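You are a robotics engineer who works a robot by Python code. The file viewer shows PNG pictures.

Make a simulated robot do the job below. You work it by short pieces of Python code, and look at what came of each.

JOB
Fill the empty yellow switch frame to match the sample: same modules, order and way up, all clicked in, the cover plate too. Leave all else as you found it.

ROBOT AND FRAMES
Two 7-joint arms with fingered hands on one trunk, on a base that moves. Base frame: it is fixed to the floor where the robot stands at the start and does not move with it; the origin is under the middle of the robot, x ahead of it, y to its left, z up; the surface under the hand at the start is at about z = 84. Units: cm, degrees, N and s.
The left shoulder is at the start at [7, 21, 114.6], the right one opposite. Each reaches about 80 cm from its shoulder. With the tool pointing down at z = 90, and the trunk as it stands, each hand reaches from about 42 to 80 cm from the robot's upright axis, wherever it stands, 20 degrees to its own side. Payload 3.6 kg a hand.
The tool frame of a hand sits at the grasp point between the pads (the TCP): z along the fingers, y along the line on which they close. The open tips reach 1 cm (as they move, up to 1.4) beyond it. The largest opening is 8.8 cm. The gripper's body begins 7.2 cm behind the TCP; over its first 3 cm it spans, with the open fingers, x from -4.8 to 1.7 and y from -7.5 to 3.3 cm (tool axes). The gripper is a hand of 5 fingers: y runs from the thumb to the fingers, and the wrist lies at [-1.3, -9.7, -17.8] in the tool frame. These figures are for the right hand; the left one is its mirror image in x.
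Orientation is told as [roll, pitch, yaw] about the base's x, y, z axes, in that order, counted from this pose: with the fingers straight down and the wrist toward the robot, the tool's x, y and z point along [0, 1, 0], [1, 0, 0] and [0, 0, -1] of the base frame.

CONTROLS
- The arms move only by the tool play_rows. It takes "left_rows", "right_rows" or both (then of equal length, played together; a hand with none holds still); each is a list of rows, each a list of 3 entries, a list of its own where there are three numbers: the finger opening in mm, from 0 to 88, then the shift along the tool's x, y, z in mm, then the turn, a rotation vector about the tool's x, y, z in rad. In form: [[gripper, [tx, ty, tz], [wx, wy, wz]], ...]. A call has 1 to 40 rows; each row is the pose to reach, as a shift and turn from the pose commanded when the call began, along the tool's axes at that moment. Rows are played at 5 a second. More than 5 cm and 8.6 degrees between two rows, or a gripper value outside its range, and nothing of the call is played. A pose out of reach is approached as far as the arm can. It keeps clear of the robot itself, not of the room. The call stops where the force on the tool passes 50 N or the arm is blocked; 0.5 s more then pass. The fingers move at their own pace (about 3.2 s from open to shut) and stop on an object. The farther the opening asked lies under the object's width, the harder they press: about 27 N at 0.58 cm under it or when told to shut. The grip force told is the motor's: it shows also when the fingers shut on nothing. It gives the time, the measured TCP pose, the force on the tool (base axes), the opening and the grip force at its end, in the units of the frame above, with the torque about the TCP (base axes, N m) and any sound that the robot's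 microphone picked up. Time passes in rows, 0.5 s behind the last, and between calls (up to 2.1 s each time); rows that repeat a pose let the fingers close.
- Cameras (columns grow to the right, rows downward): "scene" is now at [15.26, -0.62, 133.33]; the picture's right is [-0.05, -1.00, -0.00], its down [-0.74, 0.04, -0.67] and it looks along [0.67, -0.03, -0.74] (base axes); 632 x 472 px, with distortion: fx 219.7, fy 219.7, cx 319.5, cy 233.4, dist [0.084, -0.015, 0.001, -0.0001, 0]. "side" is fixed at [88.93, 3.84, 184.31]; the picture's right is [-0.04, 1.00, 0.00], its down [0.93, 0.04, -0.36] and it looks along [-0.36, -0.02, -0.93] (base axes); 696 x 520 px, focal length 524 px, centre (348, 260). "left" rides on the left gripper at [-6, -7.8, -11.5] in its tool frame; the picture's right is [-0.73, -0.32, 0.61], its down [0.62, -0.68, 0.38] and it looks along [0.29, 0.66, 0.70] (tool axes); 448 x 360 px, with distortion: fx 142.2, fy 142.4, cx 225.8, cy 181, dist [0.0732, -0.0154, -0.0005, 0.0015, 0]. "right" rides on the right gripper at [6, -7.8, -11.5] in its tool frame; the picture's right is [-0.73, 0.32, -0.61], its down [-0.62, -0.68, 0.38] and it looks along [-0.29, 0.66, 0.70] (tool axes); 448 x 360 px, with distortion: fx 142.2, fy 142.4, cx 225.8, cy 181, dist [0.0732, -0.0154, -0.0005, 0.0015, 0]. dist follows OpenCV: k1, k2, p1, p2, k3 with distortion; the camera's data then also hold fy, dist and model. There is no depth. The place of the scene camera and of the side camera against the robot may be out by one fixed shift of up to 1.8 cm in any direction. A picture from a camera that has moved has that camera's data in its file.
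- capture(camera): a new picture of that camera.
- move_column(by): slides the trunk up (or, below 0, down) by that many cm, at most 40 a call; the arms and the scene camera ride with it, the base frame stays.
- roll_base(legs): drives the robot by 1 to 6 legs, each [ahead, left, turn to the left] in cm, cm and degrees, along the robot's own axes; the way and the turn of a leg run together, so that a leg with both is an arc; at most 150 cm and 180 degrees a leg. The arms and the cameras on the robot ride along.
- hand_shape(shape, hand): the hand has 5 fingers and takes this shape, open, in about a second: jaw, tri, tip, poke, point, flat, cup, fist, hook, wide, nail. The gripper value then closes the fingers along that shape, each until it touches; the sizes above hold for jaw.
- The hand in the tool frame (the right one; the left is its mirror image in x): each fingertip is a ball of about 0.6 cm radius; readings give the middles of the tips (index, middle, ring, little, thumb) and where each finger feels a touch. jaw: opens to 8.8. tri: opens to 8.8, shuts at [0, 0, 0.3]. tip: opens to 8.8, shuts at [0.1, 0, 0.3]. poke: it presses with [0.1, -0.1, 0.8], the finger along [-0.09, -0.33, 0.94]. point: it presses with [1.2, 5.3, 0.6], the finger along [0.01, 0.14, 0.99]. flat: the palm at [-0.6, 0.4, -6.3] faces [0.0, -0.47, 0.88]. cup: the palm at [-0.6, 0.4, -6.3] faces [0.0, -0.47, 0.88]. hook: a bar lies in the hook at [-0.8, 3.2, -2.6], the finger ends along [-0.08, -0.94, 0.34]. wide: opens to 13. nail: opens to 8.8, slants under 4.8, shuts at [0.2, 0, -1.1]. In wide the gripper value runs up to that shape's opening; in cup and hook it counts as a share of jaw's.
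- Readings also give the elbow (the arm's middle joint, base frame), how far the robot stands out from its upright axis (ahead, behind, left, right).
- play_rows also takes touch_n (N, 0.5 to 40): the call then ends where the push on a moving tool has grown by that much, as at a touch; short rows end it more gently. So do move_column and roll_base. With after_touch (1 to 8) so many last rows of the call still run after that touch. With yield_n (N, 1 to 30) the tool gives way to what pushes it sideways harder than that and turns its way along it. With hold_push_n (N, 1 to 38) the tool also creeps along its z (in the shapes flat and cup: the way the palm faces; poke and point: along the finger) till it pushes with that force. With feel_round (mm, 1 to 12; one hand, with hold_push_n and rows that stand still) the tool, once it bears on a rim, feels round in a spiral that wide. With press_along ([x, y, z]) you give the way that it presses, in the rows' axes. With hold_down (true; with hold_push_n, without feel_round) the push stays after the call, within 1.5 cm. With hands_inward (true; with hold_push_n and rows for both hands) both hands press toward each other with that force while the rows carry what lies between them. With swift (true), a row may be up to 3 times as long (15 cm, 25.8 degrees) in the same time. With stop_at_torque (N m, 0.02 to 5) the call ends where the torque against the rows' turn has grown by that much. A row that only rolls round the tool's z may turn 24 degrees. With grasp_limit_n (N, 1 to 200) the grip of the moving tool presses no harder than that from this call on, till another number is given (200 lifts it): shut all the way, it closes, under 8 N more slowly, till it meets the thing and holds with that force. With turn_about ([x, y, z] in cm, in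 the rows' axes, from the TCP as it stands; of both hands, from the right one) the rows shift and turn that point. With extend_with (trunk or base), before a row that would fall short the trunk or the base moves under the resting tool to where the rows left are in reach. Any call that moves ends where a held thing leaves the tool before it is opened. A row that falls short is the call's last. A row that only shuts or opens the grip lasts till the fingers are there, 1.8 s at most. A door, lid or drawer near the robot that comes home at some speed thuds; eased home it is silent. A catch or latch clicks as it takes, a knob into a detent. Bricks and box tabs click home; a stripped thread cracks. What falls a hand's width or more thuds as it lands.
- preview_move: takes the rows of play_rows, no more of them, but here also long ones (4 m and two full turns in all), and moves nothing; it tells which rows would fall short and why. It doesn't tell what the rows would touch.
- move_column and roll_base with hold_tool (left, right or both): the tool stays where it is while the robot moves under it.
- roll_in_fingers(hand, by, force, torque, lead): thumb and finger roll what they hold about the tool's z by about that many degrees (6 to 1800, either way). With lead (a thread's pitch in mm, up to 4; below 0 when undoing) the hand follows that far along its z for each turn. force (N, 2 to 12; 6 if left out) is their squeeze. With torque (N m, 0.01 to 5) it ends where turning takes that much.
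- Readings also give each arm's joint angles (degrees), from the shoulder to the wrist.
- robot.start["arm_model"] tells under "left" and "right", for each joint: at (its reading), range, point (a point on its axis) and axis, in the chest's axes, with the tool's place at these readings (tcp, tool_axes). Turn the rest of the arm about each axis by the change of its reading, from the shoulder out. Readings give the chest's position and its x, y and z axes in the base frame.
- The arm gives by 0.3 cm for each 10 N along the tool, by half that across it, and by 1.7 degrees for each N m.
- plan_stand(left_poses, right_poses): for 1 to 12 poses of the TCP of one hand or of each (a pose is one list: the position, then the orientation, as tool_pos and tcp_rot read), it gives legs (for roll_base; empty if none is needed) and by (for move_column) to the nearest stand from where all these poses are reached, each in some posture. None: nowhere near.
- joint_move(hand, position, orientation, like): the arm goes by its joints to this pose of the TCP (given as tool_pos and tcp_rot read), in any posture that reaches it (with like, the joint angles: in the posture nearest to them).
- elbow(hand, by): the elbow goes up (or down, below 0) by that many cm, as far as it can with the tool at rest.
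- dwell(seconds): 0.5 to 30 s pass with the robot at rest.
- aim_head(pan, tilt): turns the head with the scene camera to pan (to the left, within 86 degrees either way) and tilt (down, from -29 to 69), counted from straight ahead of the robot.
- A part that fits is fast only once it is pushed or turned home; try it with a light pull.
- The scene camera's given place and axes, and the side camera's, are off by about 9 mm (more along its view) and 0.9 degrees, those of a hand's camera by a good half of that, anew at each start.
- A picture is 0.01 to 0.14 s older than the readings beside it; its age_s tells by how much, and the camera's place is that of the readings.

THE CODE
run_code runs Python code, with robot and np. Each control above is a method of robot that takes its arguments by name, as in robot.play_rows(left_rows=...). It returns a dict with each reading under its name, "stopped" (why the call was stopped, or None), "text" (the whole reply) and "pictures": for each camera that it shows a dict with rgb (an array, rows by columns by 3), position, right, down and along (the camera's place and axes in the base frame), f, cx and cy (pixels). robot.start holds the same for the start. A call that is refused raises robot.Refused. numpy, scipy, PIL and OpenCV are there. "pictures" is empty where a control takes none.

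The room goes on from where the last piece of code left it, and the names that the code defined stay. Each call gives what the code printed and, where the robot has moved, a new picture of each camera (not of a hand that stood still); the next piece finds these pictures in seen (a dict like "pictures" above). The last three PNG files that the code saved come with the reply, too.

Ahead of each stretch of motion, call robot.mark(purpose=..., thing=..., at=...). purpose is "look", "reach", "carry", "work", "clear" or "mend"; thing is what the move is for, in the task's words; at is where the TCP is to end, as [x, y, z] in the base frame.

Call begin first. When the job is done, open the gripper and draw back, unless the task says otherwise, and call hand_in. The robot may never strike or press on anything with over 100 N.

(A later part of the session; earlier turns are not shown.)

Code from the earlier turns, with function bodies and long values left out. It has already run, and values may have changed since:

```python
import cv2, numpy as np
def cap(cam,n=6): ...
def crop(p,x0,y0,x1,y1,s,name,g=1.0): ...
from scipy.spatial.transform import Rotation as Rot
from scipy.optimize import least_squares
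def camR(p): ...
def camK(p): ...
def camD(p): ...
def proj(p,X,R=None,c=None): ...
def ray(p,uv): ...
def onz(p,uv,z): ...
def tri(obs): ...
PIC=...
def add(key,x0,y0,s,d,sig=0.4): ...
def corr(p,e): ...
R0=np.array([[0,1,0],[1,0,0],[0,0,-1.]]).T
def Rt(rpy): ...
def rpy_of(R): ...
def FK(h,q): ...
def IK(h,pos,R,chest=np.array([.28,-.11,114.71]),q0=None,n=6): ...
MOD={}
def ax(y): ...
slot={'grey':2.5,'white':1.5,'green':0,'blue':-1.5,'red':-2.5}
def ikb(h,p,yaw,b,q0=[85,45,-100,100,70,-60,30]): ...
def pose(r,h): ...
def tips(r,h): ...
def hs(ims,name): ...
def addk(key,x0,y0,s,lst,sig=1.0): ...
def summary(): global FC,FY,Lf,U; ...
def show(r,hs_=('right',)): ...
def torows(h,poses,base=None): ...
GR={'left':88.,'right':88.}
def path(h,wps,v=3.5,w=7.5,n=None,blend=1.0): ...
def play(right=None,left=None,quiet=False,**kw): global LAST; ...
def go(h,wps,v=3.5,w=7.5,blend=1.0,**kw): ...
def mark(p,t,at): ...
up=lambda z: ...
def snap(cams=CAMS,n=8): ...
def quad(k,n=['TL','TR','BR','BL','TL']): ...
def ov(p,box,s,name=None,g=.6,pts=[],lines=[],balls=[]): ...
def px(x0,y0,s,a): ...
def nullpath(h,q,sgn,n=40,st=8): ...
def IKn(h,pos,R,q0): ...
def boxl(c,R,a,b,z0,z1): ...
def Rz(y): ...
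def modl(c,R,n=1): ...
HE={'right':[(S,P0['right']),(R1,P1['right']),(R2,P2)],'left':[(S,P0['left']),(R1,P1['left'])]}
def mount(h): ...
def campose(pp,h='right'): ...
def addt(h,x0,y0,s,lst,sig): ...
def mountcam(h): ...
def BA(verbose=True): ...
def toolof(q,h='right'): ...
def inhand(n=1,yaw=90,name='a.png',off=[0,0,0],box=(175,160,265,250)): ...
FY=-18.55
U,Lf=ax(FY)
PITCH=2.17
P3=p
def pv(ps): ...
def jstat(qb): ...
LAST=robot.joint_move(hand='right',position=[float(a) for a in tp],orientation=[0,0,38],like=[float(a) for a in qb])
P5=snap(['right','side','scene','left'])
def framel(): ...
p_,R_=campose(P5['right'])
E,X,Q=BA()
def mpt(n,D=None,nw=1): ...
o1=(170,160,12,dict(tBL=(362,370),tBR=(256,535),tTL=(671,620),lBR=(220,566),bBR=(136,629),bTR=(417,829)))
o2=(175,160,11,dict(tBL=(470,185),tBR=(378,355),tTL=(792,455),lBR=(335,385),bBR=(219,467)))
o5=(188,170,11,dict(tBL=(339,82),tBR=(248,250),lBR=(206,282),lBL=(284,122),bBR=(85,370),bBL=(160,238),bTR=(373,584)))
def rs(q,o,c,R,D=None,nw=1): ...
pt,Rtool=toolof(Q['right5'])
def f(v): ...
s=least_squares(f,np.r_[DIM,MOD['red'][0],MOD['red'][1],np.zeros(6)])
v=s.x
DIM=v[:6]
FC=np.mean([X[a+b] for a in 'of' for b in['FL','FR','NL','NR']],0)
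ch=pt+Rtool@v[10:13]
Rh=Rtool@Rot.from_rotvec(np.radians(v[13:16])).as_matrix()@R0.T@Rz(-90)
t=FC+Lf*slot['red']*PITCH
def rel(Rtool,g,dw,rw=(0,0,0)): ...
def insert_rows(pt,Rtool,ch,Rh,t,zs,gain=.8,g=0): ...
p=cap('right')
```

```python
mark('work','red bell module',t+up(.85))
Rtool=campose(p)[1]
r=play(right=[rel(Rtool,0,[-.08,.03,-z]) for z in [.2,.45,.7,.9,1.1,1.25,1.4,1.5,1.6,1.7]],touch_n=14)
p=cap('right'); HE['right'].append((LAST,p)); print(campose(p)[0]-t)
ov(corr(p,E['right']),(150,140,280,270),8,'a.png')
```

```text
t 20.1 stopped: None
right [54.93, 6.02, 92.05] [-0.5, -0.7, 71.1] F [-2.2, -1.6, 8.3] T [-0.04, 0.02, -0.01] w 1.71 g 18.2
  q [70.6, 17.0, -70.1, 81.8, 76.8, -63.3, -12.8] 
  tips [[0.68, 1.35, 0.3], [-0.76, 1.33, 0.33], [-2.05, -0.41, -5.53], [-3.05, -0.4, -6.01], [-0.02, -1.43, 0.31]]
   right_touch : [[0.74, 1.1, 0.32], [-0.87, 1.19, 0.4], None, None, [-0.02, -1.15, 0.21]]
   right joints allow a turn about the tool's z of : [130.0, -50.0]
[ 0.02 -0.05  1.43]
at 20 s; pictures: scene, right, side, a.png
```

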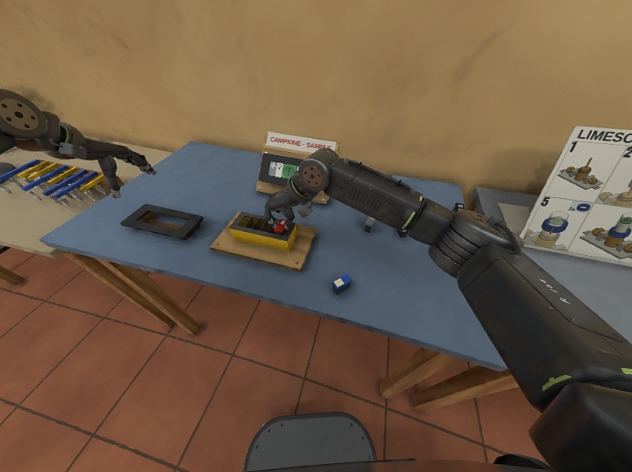

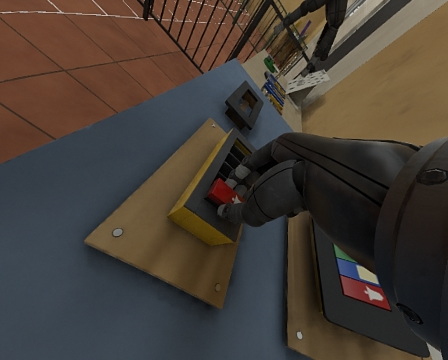

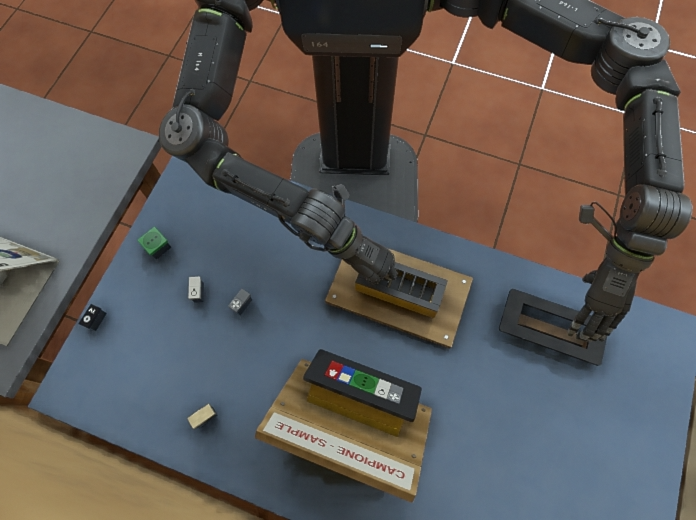

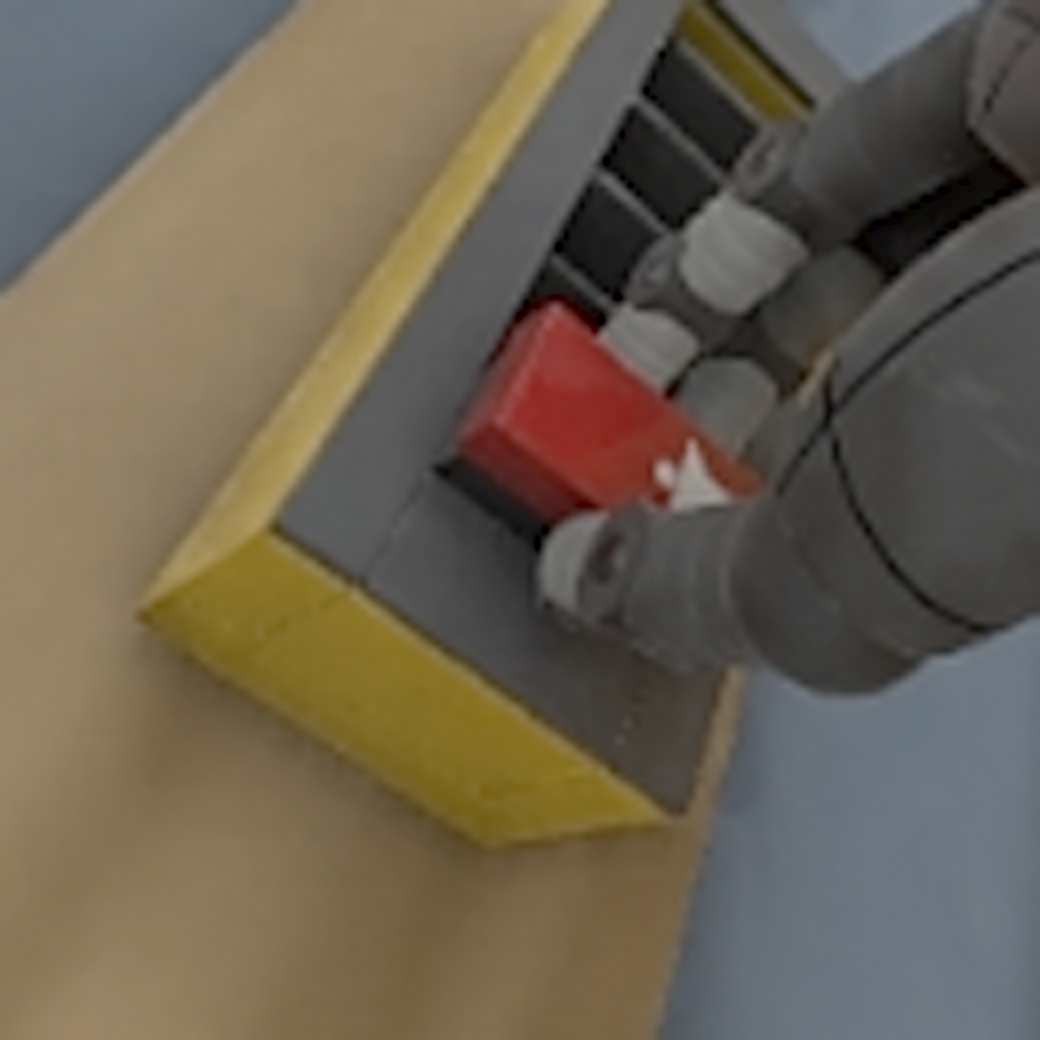

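```python
Rtool=campose(p)[1]
r=play(right=[rel(Rtool,0,[-.05,-.03,-z]) for z in [0,.15,.3,.45,.6,.75,.9,1.05,1.2]],touch_n=16,grasp_limit_n=27)
p=cap('right'); HE['right'].append((LAST,p)); print(campose(p)[0]-t)
ov(corr(p,E['right']),(150,140,280,270),8,'a.png')
```

```text
t 22.7 stopped: stopped in row 9 (right hand): the force on the tool changed by as much as was asked; the commanded pose now lies on the row's line, as far along as the tool got
right [55.06, 5.97, 91.77] [-0.3, -0.5, 71.2] F [-2.4, -2.8, 1.2] T [-0.03, 0.04, 0.02] w 1.6 g 26.6
  q [70.3, 16.8, -70.1, 81.8, 76.4, -63.4, -12.6] 
  tips [[0.75, 1.37, 0.29], [-0.89, 1.35, 0.18], [-2.05, -0.41, -5.53], [-3.05, -0.4, -6.01], [-0.09, -1.45, 0.31]]
   right_touch : [[0.71, 1.01, 0.26], [-0.92, 1.07, 0.16], None, None, [0.02, -1.04, 0.23]]
   right joints allow a turn about the tool's z of : [130.0, -50.0]
   stopped in row 9 (right hand) : the force on the tool changed by as much as was asked; the commanded pose now lies on the row's line, as far along as the tool got
[-0.13  0.1   1.09]
at 23 s; pictures: scene, right, side, a.png
```

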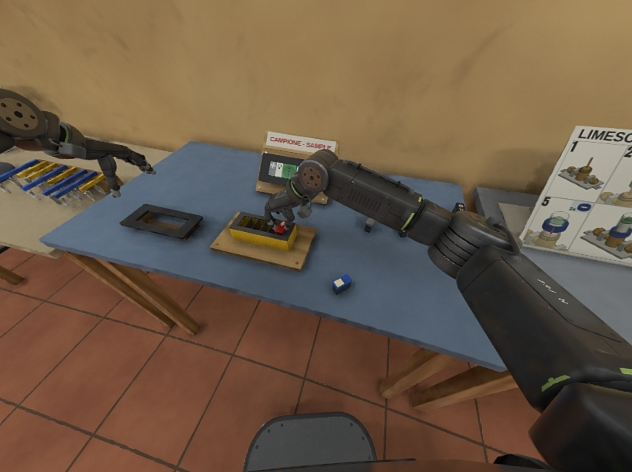

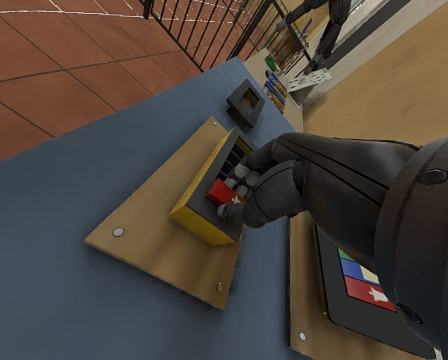

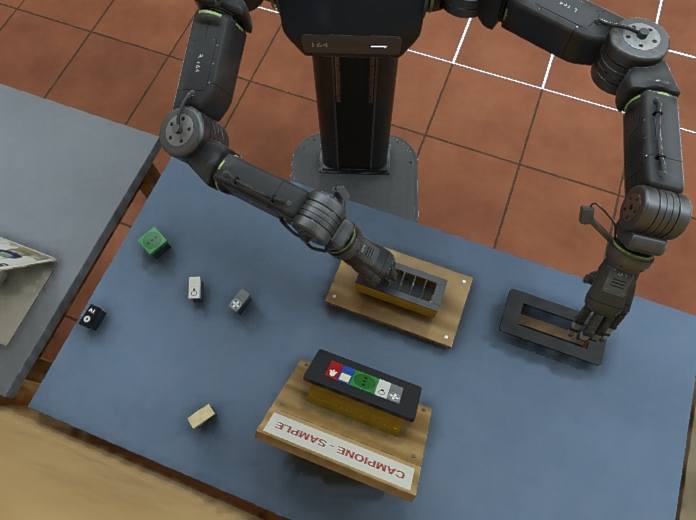

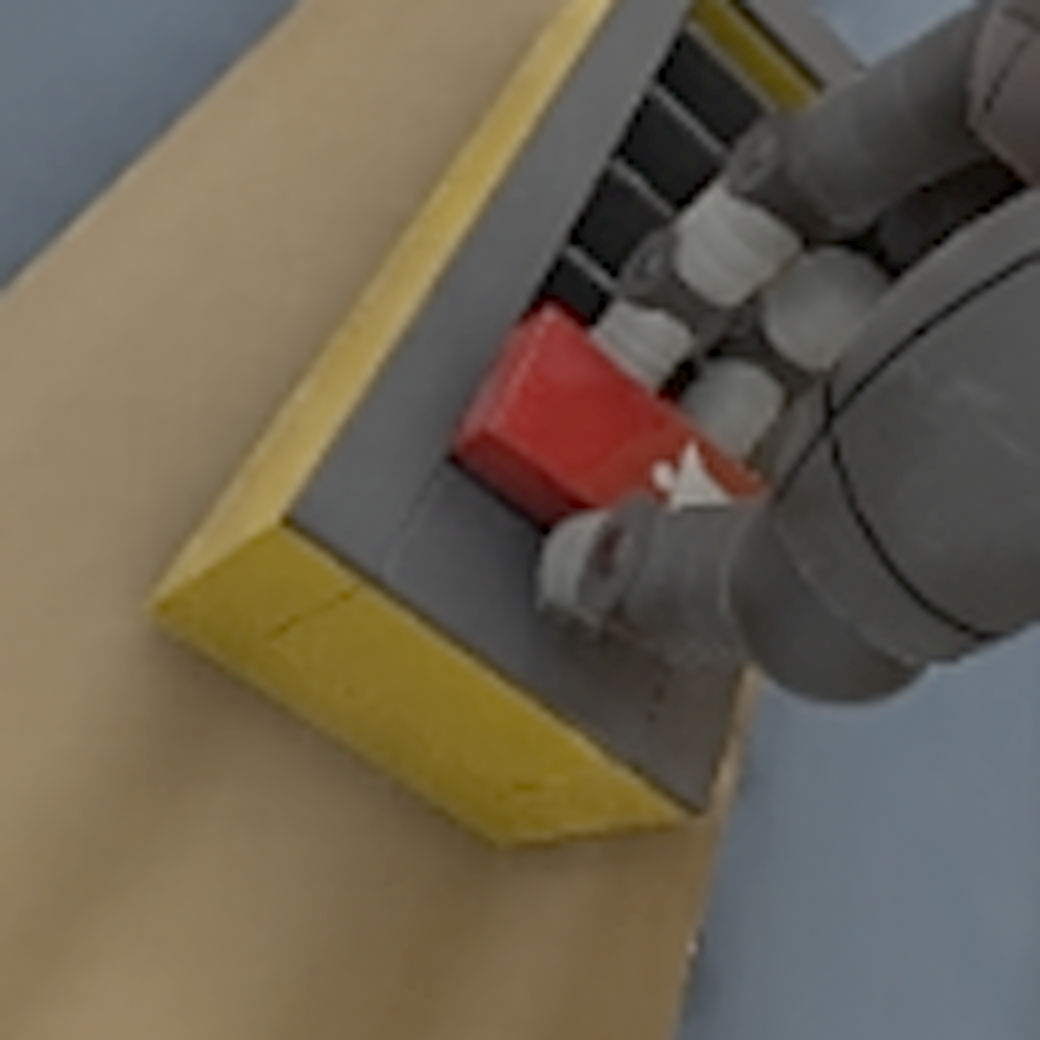

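```python
Rtool=campose(p)[1]
mark('work','red bell module',t+up(1.7))
rows=[rel(Rtool,27,[0,0,0]),rel(Rtool,27,[0,0,.4]),rel(Rtool,27,[-.05,-.05,1.1]),rel(Rtool,24,[-.05,-.05,1.5]),rel(Rtool,0,[-.05,-.05,1.5])]
r=play(right=rows,grasp_limit_n=18)
p=cap('right'); HE['right'].append((LAST,p)); print(campose(p)[0]-t)
ov(corr(p,E['right']),(150,140,280,270),8,'b.png',lines=modl(t+up(.83),Rz(FY))[:6]+framel()[:1])
r=play(right=[rel(Rtool,0,[0,0,-z]) for z in np.arange(.3,2.5,.15)],touch_n=33)
p=cap('right'); HE['right'].append((LAST,p)); print(campose(p)[0]-t)
ov(corr(p,E['right']),(150,140,280,270),8,'a.png')
```

```text
t 27.2 stopped: None
right [54.89, 5.99, 93.05] [-0.3, -0.6, 71.2] F [-0.2, -0.1, 0.5] T [-0.07, 0.0, 0.01] w 0.0 g 2.4
  q [71.3, 17.3, -69.4, 82.9, 77.0, -64.6, -11.9] 
  tips [[0.66, 0.21, 0.3], [-0.58, 0.11, 0.32], [-2.05, -0.59, -4.73], [-2.97, -0.56, -5.31], [-0.04, -0.35, 0.24]]
   right joints allow a turn about the tool's z of : [130.0, -50.0]
[-0.14  0.05  2.52]
t 31.2 stopped: stopped in row 15 (right hand): the force on the tool changed by as much as was asked; the commanded pose now lies on the row's line, as far along as the tool got
right [54.93, 5.95, 92.52] [-0.3, -1.4, 71.2] F [-0.9, 0.3, 4.6] T [0.01, 0.03, -0.04] w 0.0 g 18.8
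  q [70.2, 17.3, -69.1, 82.8, 76.4, -63.7, -12.5] 
  tips [[0.61, -0.14, 0.18], [-0.82, 0.03, 0.18], [-2.09, -0.25, -5.49], [-3.13, -0.41, -6.09], [-0.13, 0.1, -0.01]]
   right joints allow a turn about the tool's z of : [130.0, -50.0]
   heard : snap
   stopped in row 15 (right hand) : the force on the tool changed by as much as was asked; the commanded pose now lies on the row's line, as far along as the tool got
[-0.04  0.12  1.77]
at 31 s; pictures: scene, right, side, b.png, a.png
```

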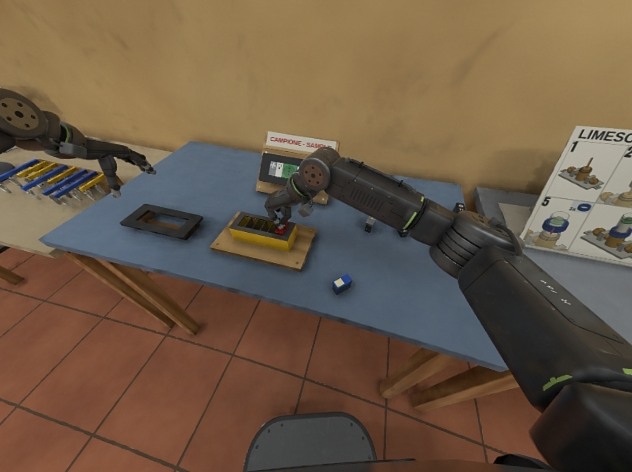

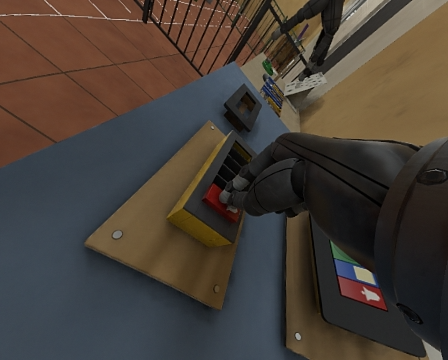

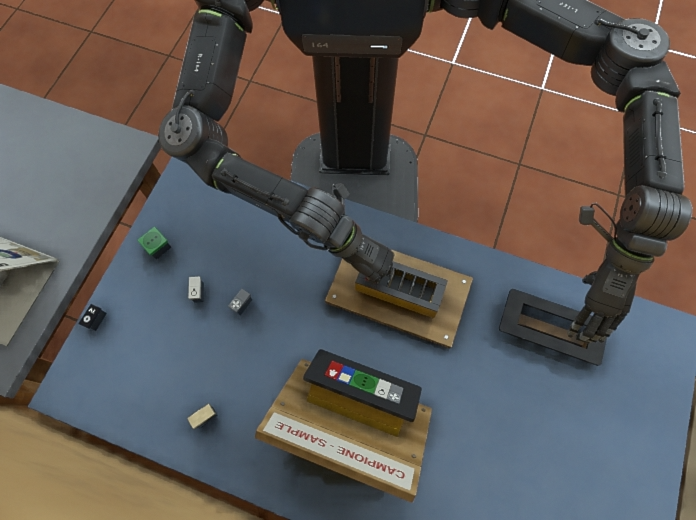

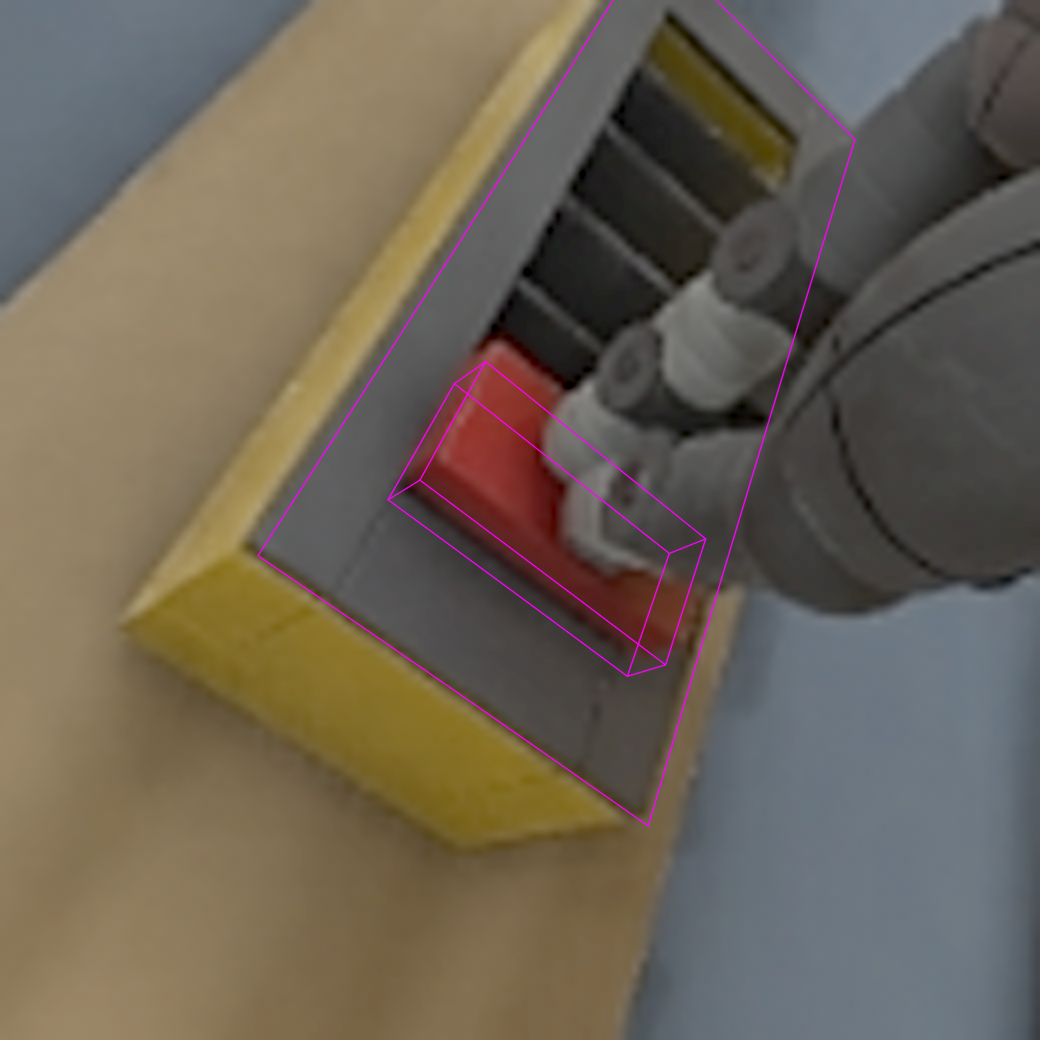

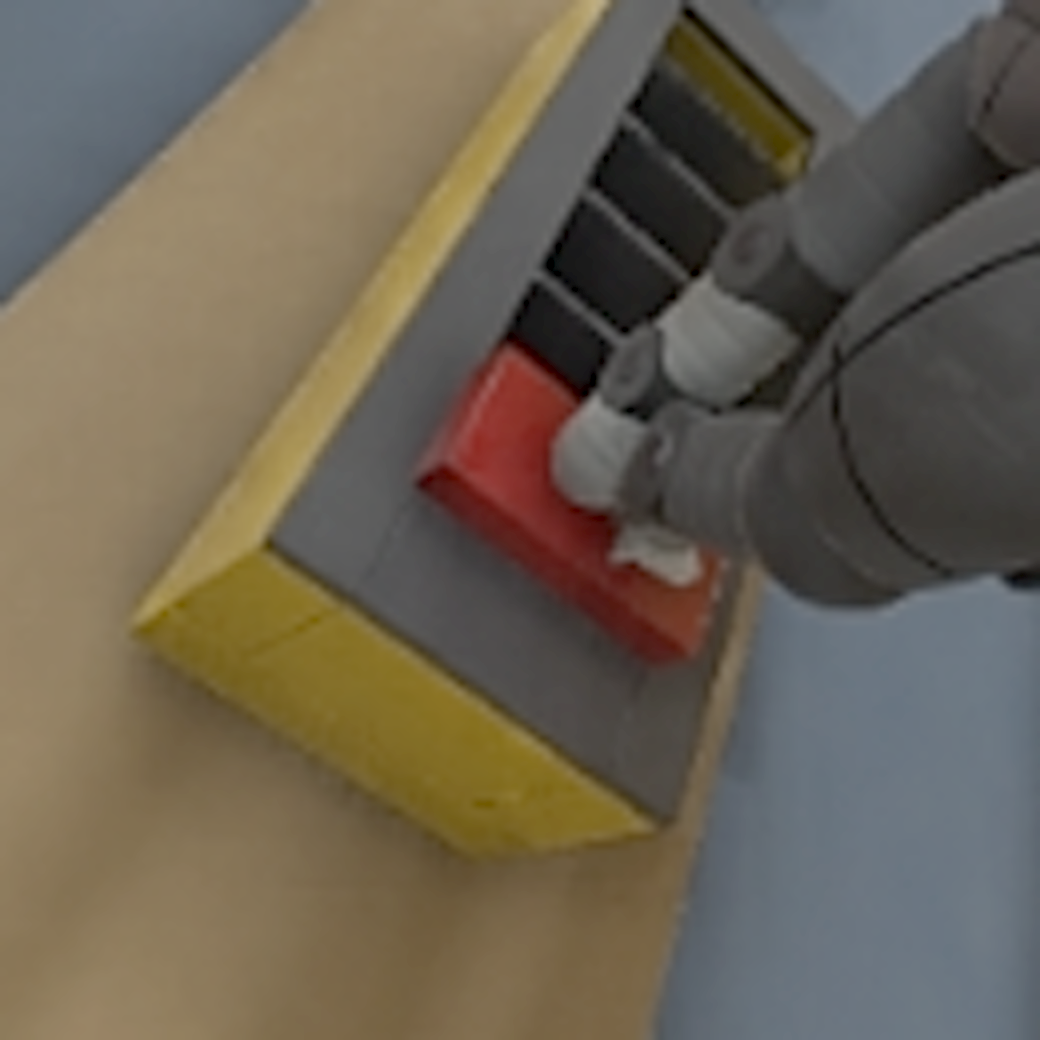

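```python
pt,Rtool=campose(p)
mark('work','red bell module',t+up(1.2))
rw=Rot.from_matrix(Rt([0,0,FY+90])@Rtool.T).as_rotvec()
r=play(right=[rel(Rtool,0,[0,-.05,.5],rw),rel(Rtool,30,[0,-.05,.5],rw),rel(Rtool,30,[0,-.05,.5],rw),rel(Rtool,30,[0,-.05,0],rw),rel(Rtool,30,[0,-.05,-.55],rw),rel(Rtool,0,[0,-.05,-.55],rw)],grasp_limit_n=12)
r=play(right=[rel(Rtool,0,[0,0,z]) for z in [.1,.2,.25,.25]])
p=cap('right'); HE['right'].append((LAST,p)); print(campose(p)[0]-t)
ov(corr(p,E['right']),(150,140,280,270),8,'a.png')
```

```text
t 35.1 stopped: None
right [54.73, 5.81, 91.65] [-0.1, 0.5, 71.3] F [-0.9, 0.1, -0.6] T [0.02, -0.02, 0.05] w 1.97 g 11.7
  q [70.1, 16.8, -69.8, 82.2, 76.1, -64.8, -12.4] 
  tips [[0.64, 1.57, 0.29], [-0.7, 1.57, 0.26], [-2.08, -0.61, -4.99], [-2.96, -0.7, -5.61], [-0.04, -1.23, 0.22]]
   right_touch : [[0.72, 1.11, 0.35], [-0.61, 1.29, 0.3], None, None, [0.04, -0.9, 0.2]]
   right joints allow a turn about the tool's z of : [130.0, -50.0]
t 36.1 stopped: None
right [54.93, 5.78, 91.75] [0.0, 0.7, 71.5] F [-2.7, 0.7, -5.3] T [0.0, 0.02, 0.05] w 1.89 g 11.8
  q [70.3, 16.6, -69.7, 81.8, 76.4, -65.2, -12.6] 
  tips [[0.64, 1.57, 0.29], [-0.7, 1.57, 0.26], [-2.05, -0.52, -5.39], [-3.08, -0.51, -5.91], [0.11, -1.25, 0.24]]
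   right_touch : [[0.64, 1.18, 0.36], [-0.76, 1.22, 0.34], None, None, [0.1, -0.95, 0.22]]
   right joints allow a turn about the tool's z of : [130.0, -50.0]
[-0.09 -0.15  1.2 ]
at 36 s; pictures: scene, right, side, a.png
```

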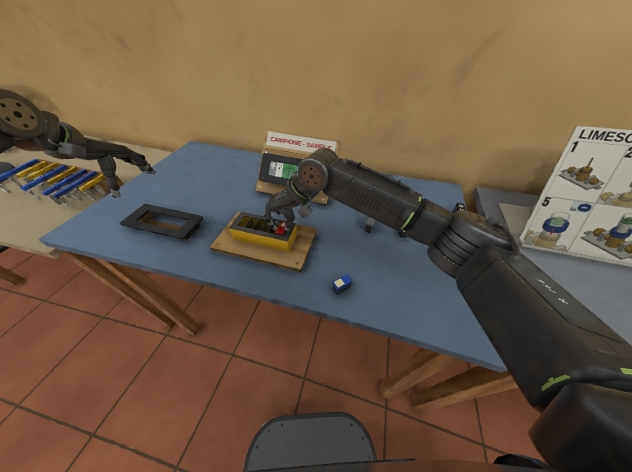

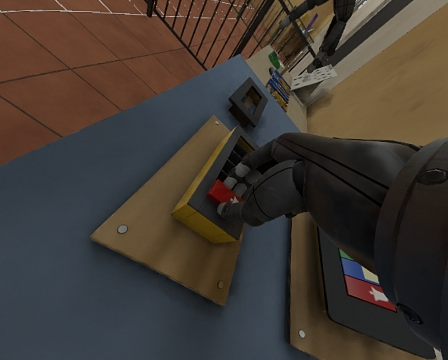

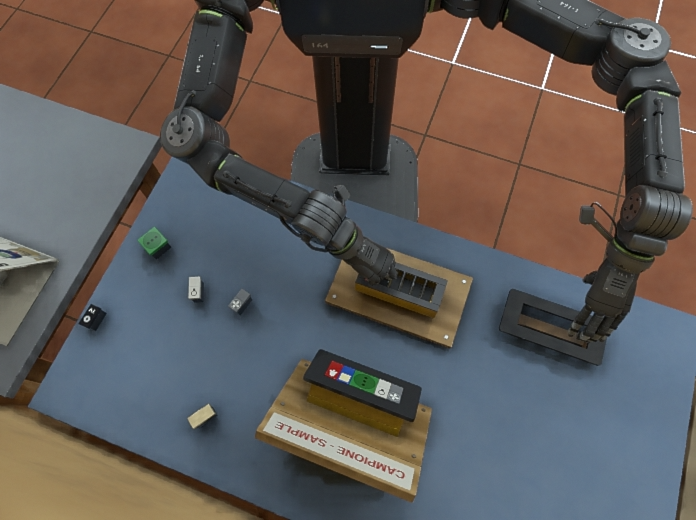

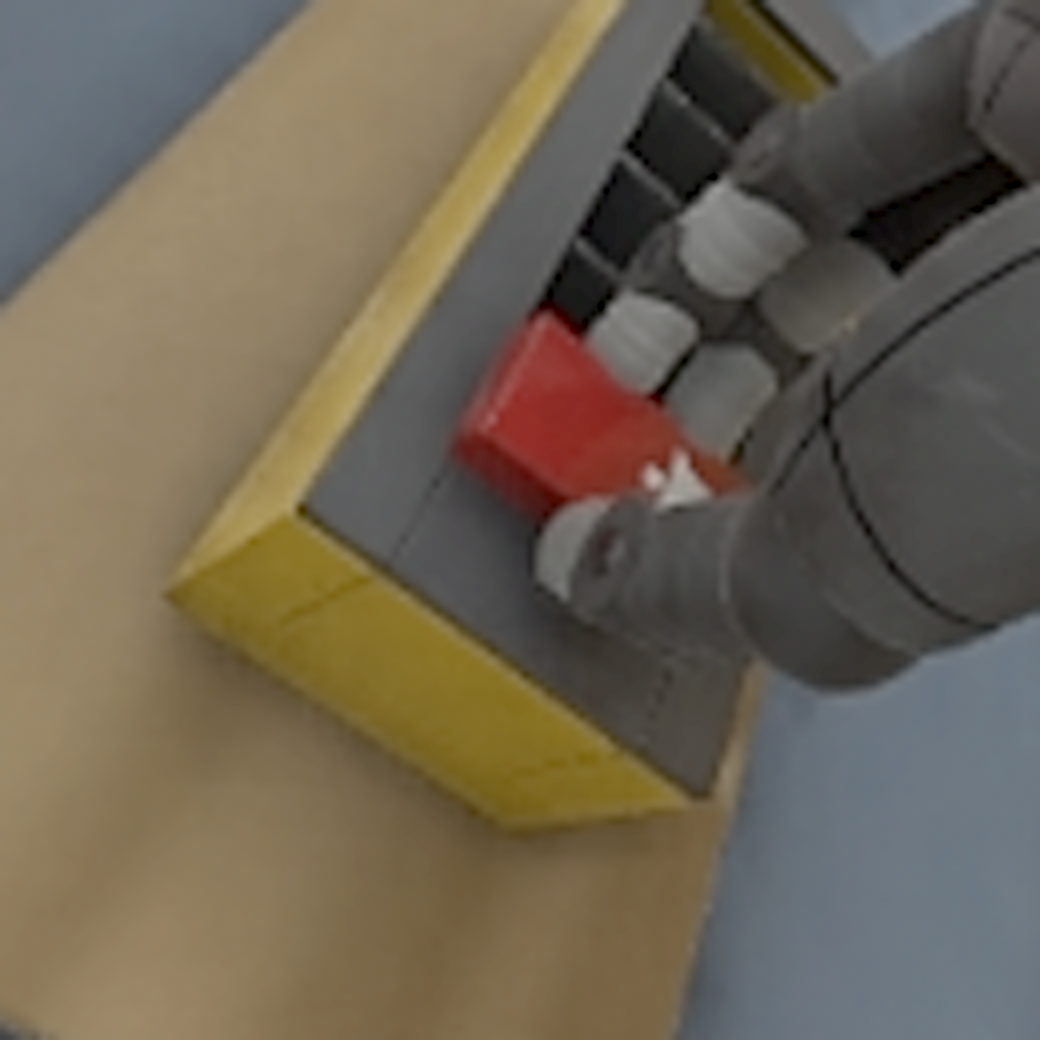

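```python
def best(h='right'):
    # mean of the two pose readings
    rr,pp=HE[h][-1]; assert rr is LAST
    a,A=pose(rr,h); b,B_=campose(pp,h)
    return (a+b)/2,Rot.from_matrix([A,B_]).mean().as_matrix()
def look(h='right'):
    p=cap(h); 
    if HE[h][-1][0] is not LAST: HE[h].append((LAST,p))
    return p
def to_module(nm,off,gopen,pre=[],extra=[]):
    c,y=MOD[nm]; p0,_=best(); t=FC+Lf*slot[nm]*PITCH; o0=LAST['right_tcp_rot']
    ps=pre+path('right',[(np.r_[p0[:2],95.5],[0,0,o0[2]],max(GR['right'],10))]+extra+[(c+up(7),[0,0,y+off],gopen),(c+up(3),[0,0,y+off],gopen)],blend=1.2)
    rest=[(c,[0,0,y+off],gopen),(c+up(9),[0,0,y+off],gopen),(t+up(7),[0,0,FY+off],gopen),(t+up(1),[0,0,FY+off],gopen)]
    s_=robot.preview_move(right_rows=torows('right',ps+rest,best()))['text']; print(len(ps),s_[:120]); assert 'every' in s_
    mark('reach',nm+' module',c)
    play(right=torows('right',ps,best()))
    p=look(); nw=2 if nm=='green' else 1; q=corr(p,E['right'])
    hs([ov(q,(172,170,244,250),10),ov(q,(172,170,244,250),10,lines=modl(c,Rz(y),nw))],'a.png'); return p
def modl(c,R,n=1): return boxl(c,R,DIM[0],DIM[1]+PITCH*(n-1),0,-DIM[2])+boxl(c,R,DIM[3],DIM[4]+PITCH*(n-1),-DIM[2],-DIM[5])
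mark('clear','red bell module',t+up(4))
Rtool=campose(p)[1]
play(right=[rel(Rtool,30,[0,0,0])],quiet=True); look()
p=to_module('grey',90,36)
```

```text
12 every row is in reach
right fingertips at the last pose, as now bent (base frame): [[58.4, 18.5, 91.6], [59.8, 18.0, 91.
t 41.6 stopped: None
right [60.97, -19.6, 91.09] [0.0, 0.2, 59.6] F [0.4, 0.3, -0.2] T [0.0, 0.01, 0.0] w 3.59 g 0.0
  q [65.0, 41.8, -58.4, 76.1, 88.6, -67.6, -34.6] 
  tips [[0.83, 2.39, 0.27], [-0.68, 2.32, 0.34], [-2.09, -0.46, -4.65], [-2.95, -0.8, -5.28], [-0.01, -2.4, 0.24]]
   right joints allow a turn about the tool's z of : [150.0, -30.0]
at 42 s; pictures: scene, right, side, a.png
```

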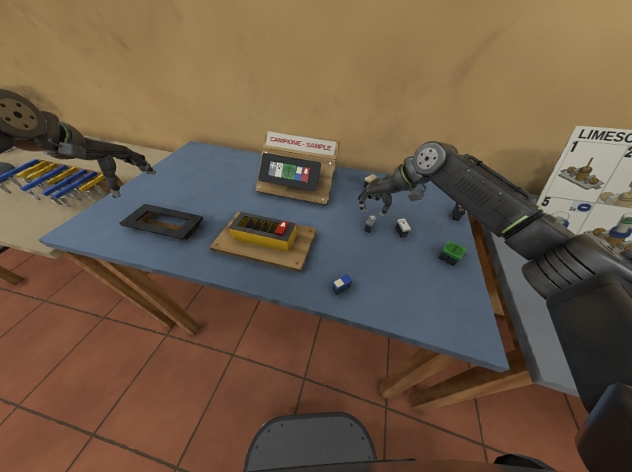

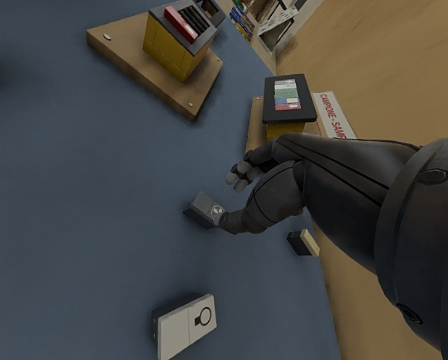

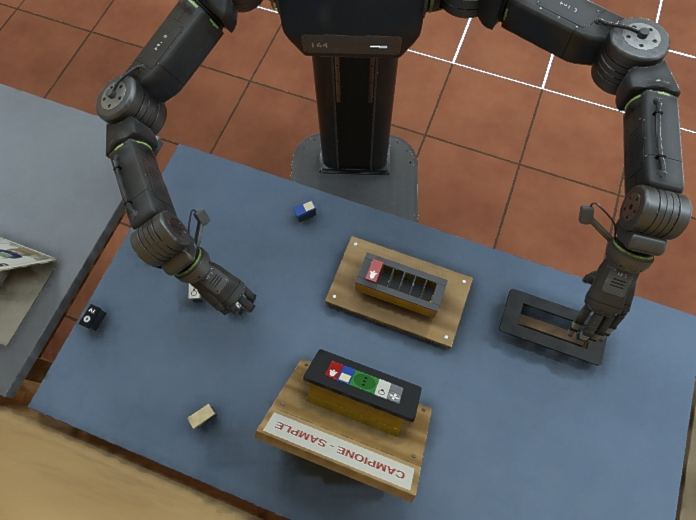

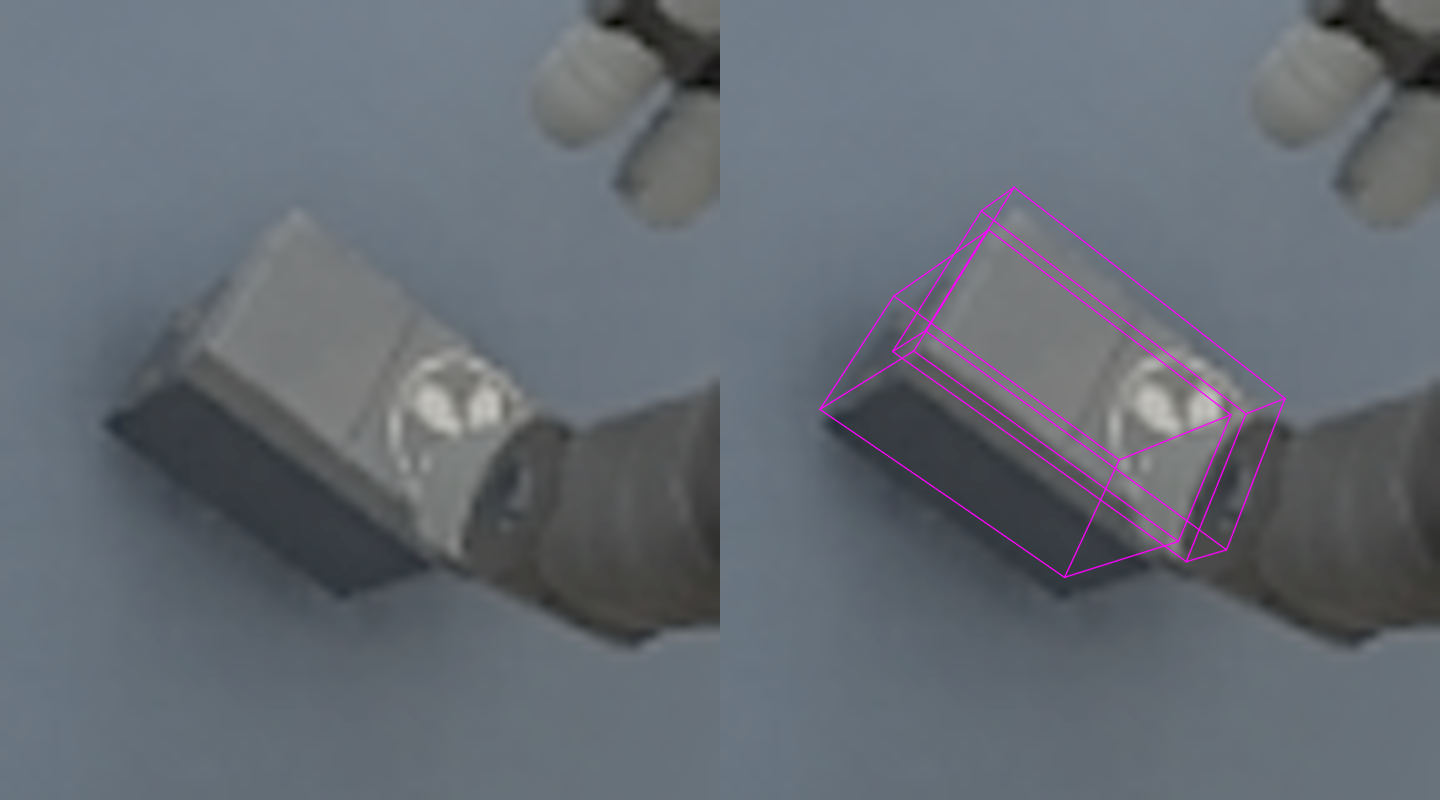

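```python
def camat(pt,Rtool,h='right',rgb=None):
    m=corr(mountcam(h),E[h]); R=Rtool@camR(m); m['position']=pt+Rtool@m['position']; m['right'],m['down'],m['along']=R.T
    if rgb is not None: m['rgb']=rgb
    return m
def fit_table(nm,o):
    pt,Rtool=best(); q=camat(pt,Rtool); c,y=MOD[nm]; nw=2 if nm=='green' else 1
    s=least_squares(lambda v:np.r_[rs(q,o,v[:3],Rz(v[3]),nw=nw),(v[:3]-c)/[.15,.15,.06],(v[3]-y)/2],np.r_[c,y])
    print('fit',s.x,'was',c,y,'rms',np.sqrt(np.mean(s.fun**2)),'tool',pt); return s.x[:3],s.x[3]
cg,yg=fit_table('grey',(172,170,10,dict(tBL=(298,204),tBR=(203,346),lBR=(174,369),bBR=(102,425),bTR=(341,599))))
print(campose(p)[0],mount('right')[0])
ov(corr(p,E['right']),(70,0,250,130),6,'a.png',lines=framel()[:1]+[quad('b',['FL','FR','NR','NL','FL'])]+modl(t+up(.83),Rz(FY))[:6],pts=[X['sNR'],X['sFR']])
ov(corr(p,E['right']),(140,280,230,360),8,'b.png',lines=modl(MOD['white'][0],Rz(MOD['white'][1])))
```

```text
fit [ 60.73 -20.03  87.8  -31.7 ] was [ 60.69 -19.96  87.8 ] -30.442118152642536 rms 0.36440982370824726 tool [ 60.97 -19.74  91.02]
[ 60.97 -19.88  90.96] [  5.93  -7.77 -11.49]
at 42 s; pictures: a.png, b.png
```

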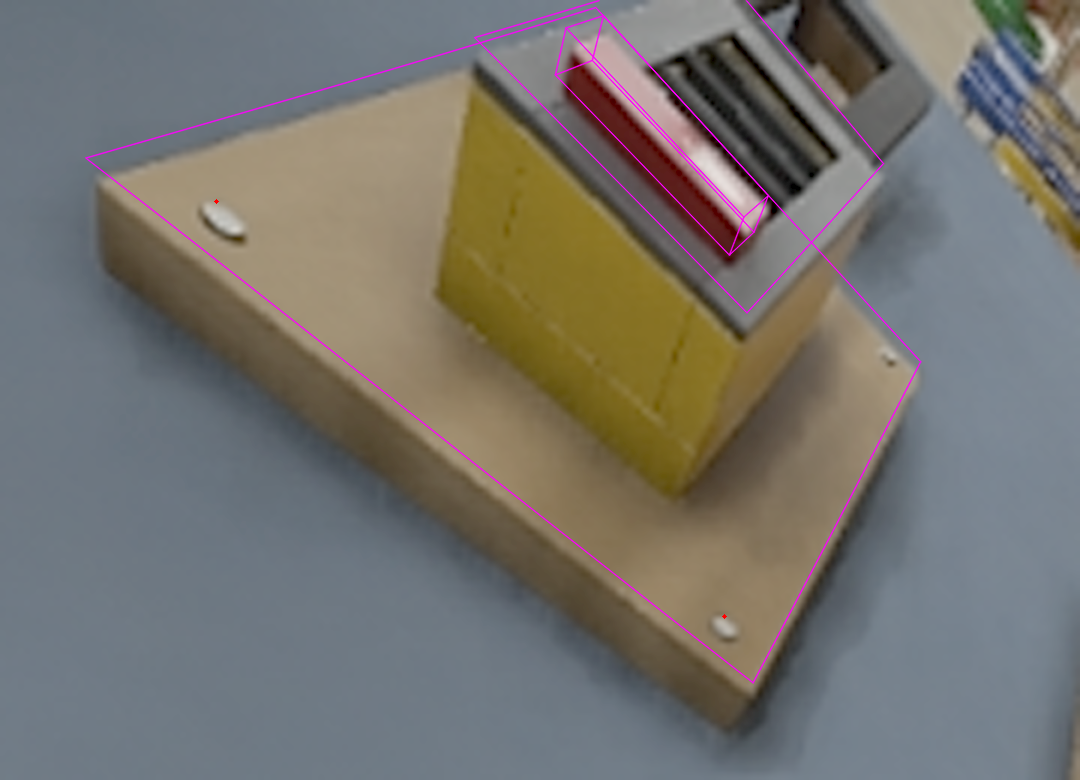

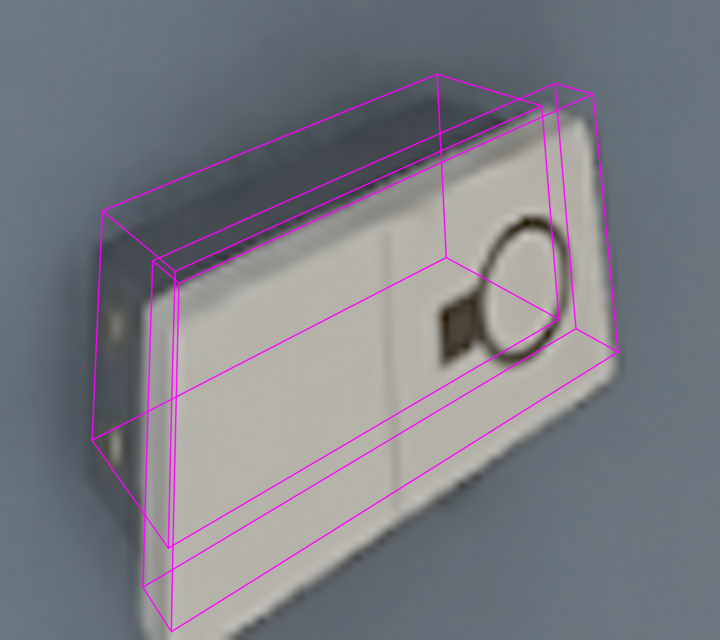

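```python
def grasp(nm,c,y,off,g1,lim=20):
    pt,Rtool=best(); rw=Rot.from_matrix(Rt([0,0,y+off])@Rtool.T).as_rotvec(); d=c-pt
    mark('reach',nm+' module',c)
    rows=[rel(Rtool,g,d*[a,a,b],rw*a) for a,b,g in [(.5,.15,GR['right']),(.9,.45,GR['right']),(1,.75,g1),(1,.93,g1),(1,1,g1),(1,1,g1),(1,1,0),(1,1,0)]]
    play(right=rows,grasp_limit_n=lim); p=look(); pt,Rtool=best(); print('tool-c',pt-c)
    q=camat(pt,Rtool,rgb=p['rgb'])
    hs([ov(q,(182,162,254,242),10),ov(q,(182,162,254,242),10,lines=modl(pt,Rtool@R0.T@Rz(-off),2 if nm=='green' else 1))],'a.png'); return p
pg=grasp('grey',cg,yg,90,33)
```

```text
t 44.8 stopped: None
right [60.72, -20.14, 87.87] [0.2, -0.1, 58.5] F [-0.4, -0.5, 0.1] T [0.02, 0.0, 0.01] w 1.51 g 19.8
  q [61.3, 42.1, -58.3, 75.5, 88.0, -64.1, -36.0] 
  tips [[0.69, 1.45, 0.31], [-0.79, 1.33, 0.33], [-2.07, -0.59, -5.16], [-2.92, -0.71, -5.68], [0.02, -1.48, 0.19]]
   left_mean force : [0.07, -0.21, -0.14]
   right_mean force : [0.0, 0.14, 0.22]
   right_touch : [[0.67, 1.03, 0.34], [-0.86, 0.9, 0.32], None, None, [0.03, -1.21, 0.2]]
   right joints allow a turn about the tool's z of : [150.0, -30.0]
tool-c [-0.04 -0.19  0.08]
at 45 s; pictures: scene, right, side, a.png
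```

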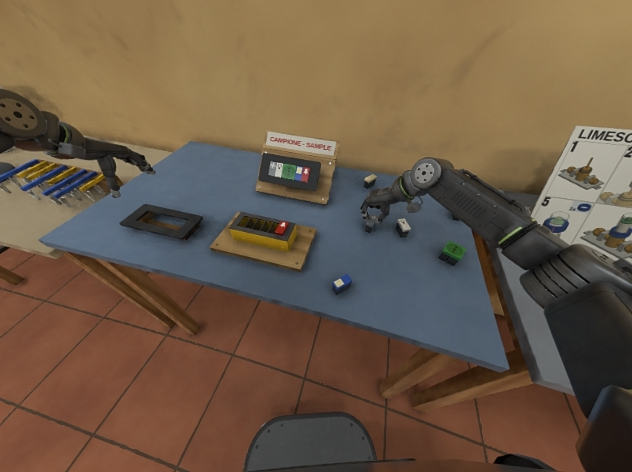

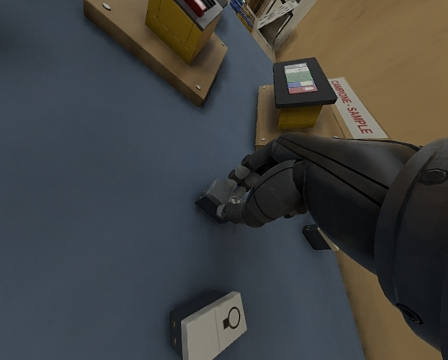

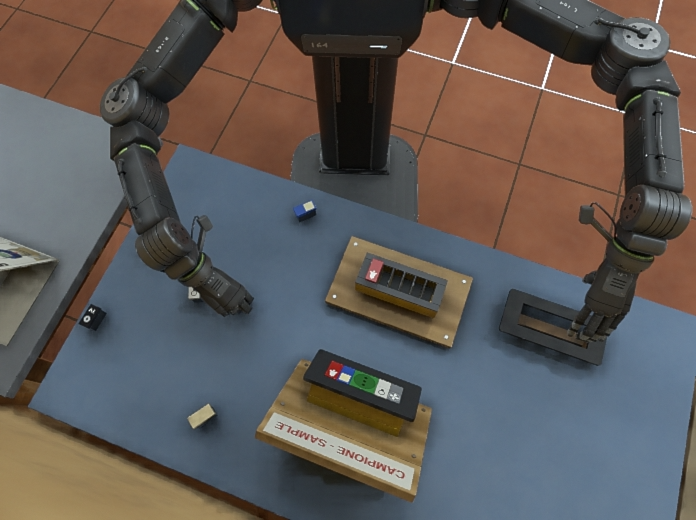

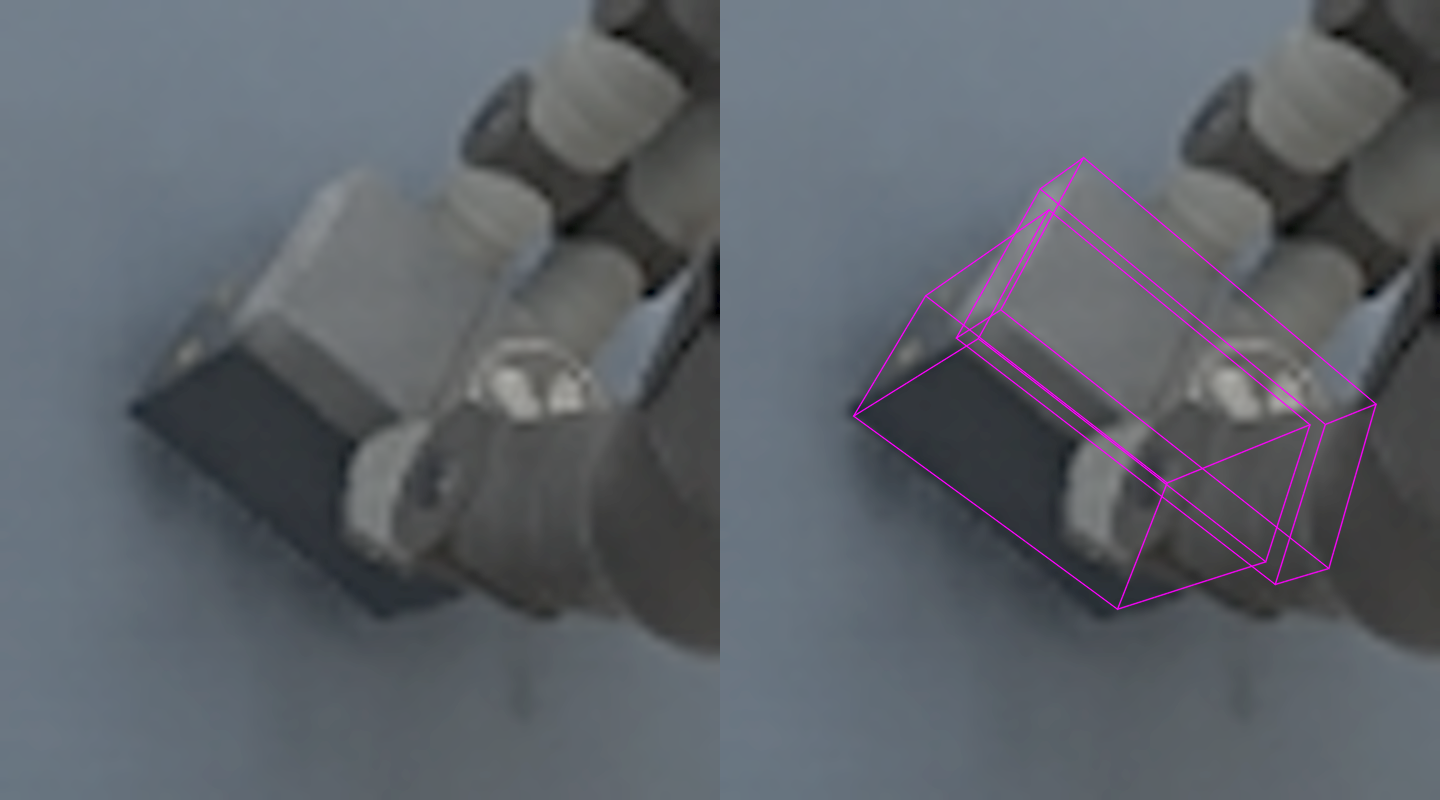

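```python
def carry(nm,off,extra=[],h=4.9):
    global t
    t=FC+Lf*slot[nm]*PITCH; p0,_=best(); y0=LAST['right_tcp_rot'][2]
    d=t-p0; d[2]=0; dn=d/np.linalg.norm(d)
    ps=path('right',[(p0+up(3),[0,0,y0],0),(p0+up(9)+dn*6,[0,0,y0+(FY+off-y0)*.25],0)]+extra+[(t+up(7.5),[0,0,FY+off],0),(t+up(h),[0,0,FY+off],0)],v=3.2,blend=.9)
    rows=torows('right',ps,best())
    s_=robot.preview_move(right_rows=rows+torows('right',[(t+up(1),[0,0,FY+off],0)],best()))['text']; print(len(ps),s_[:30]); assert 'every' in s_,s_
    mark('carry',nm+' module',t+up(1.5)); play(right=rows)
    p=look(); pt,Rtool=best(); q=camat(pt,Rtool,rgb=p['rgb']); print('tool-t',pt-t)
    ov(q,(140,130,290,290),7,'a.png')
    ov(q,(0,0,448,360),3,'b.png',lines=framel(),pts=[X['s'+a] for a in ['NL','NR','FL','FR']])
    return p
pc=carry('grey',90)
```

```text
16 every row is in reach
right fi
t 49.2 stopped: None
right [58.13, 16.29, 95.63] [0.2, -0.2, 71.5] F [-0.2, 0.2, 0.2] T [0.0, 0.0, 0.01] w 1.46 g 19.9
  q [84.4, -3.7, -81.3, 53.0, 91.1, -58.0, -18.4] 
  tips [[0.7, 1.35, 0.3], [-0.88, 1.36, 0.26], [-2.18, -0.39, -5.5], [-3.05, -0.53, -6.04], [-0.07, -1.49, 0.2]]
   right_touch : [[0.73, 1.03, 0.28], [-0.82, 1.0, 0.32], None, None, [-0.06, -1.21, 0.24]]
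   right joints allow a turn about the tool's z of : [90.0, -20.0]
tool-t [-0.26  0.06  4.94]
at 49 s; pictures: scene, right, side, a.png, b.png
```

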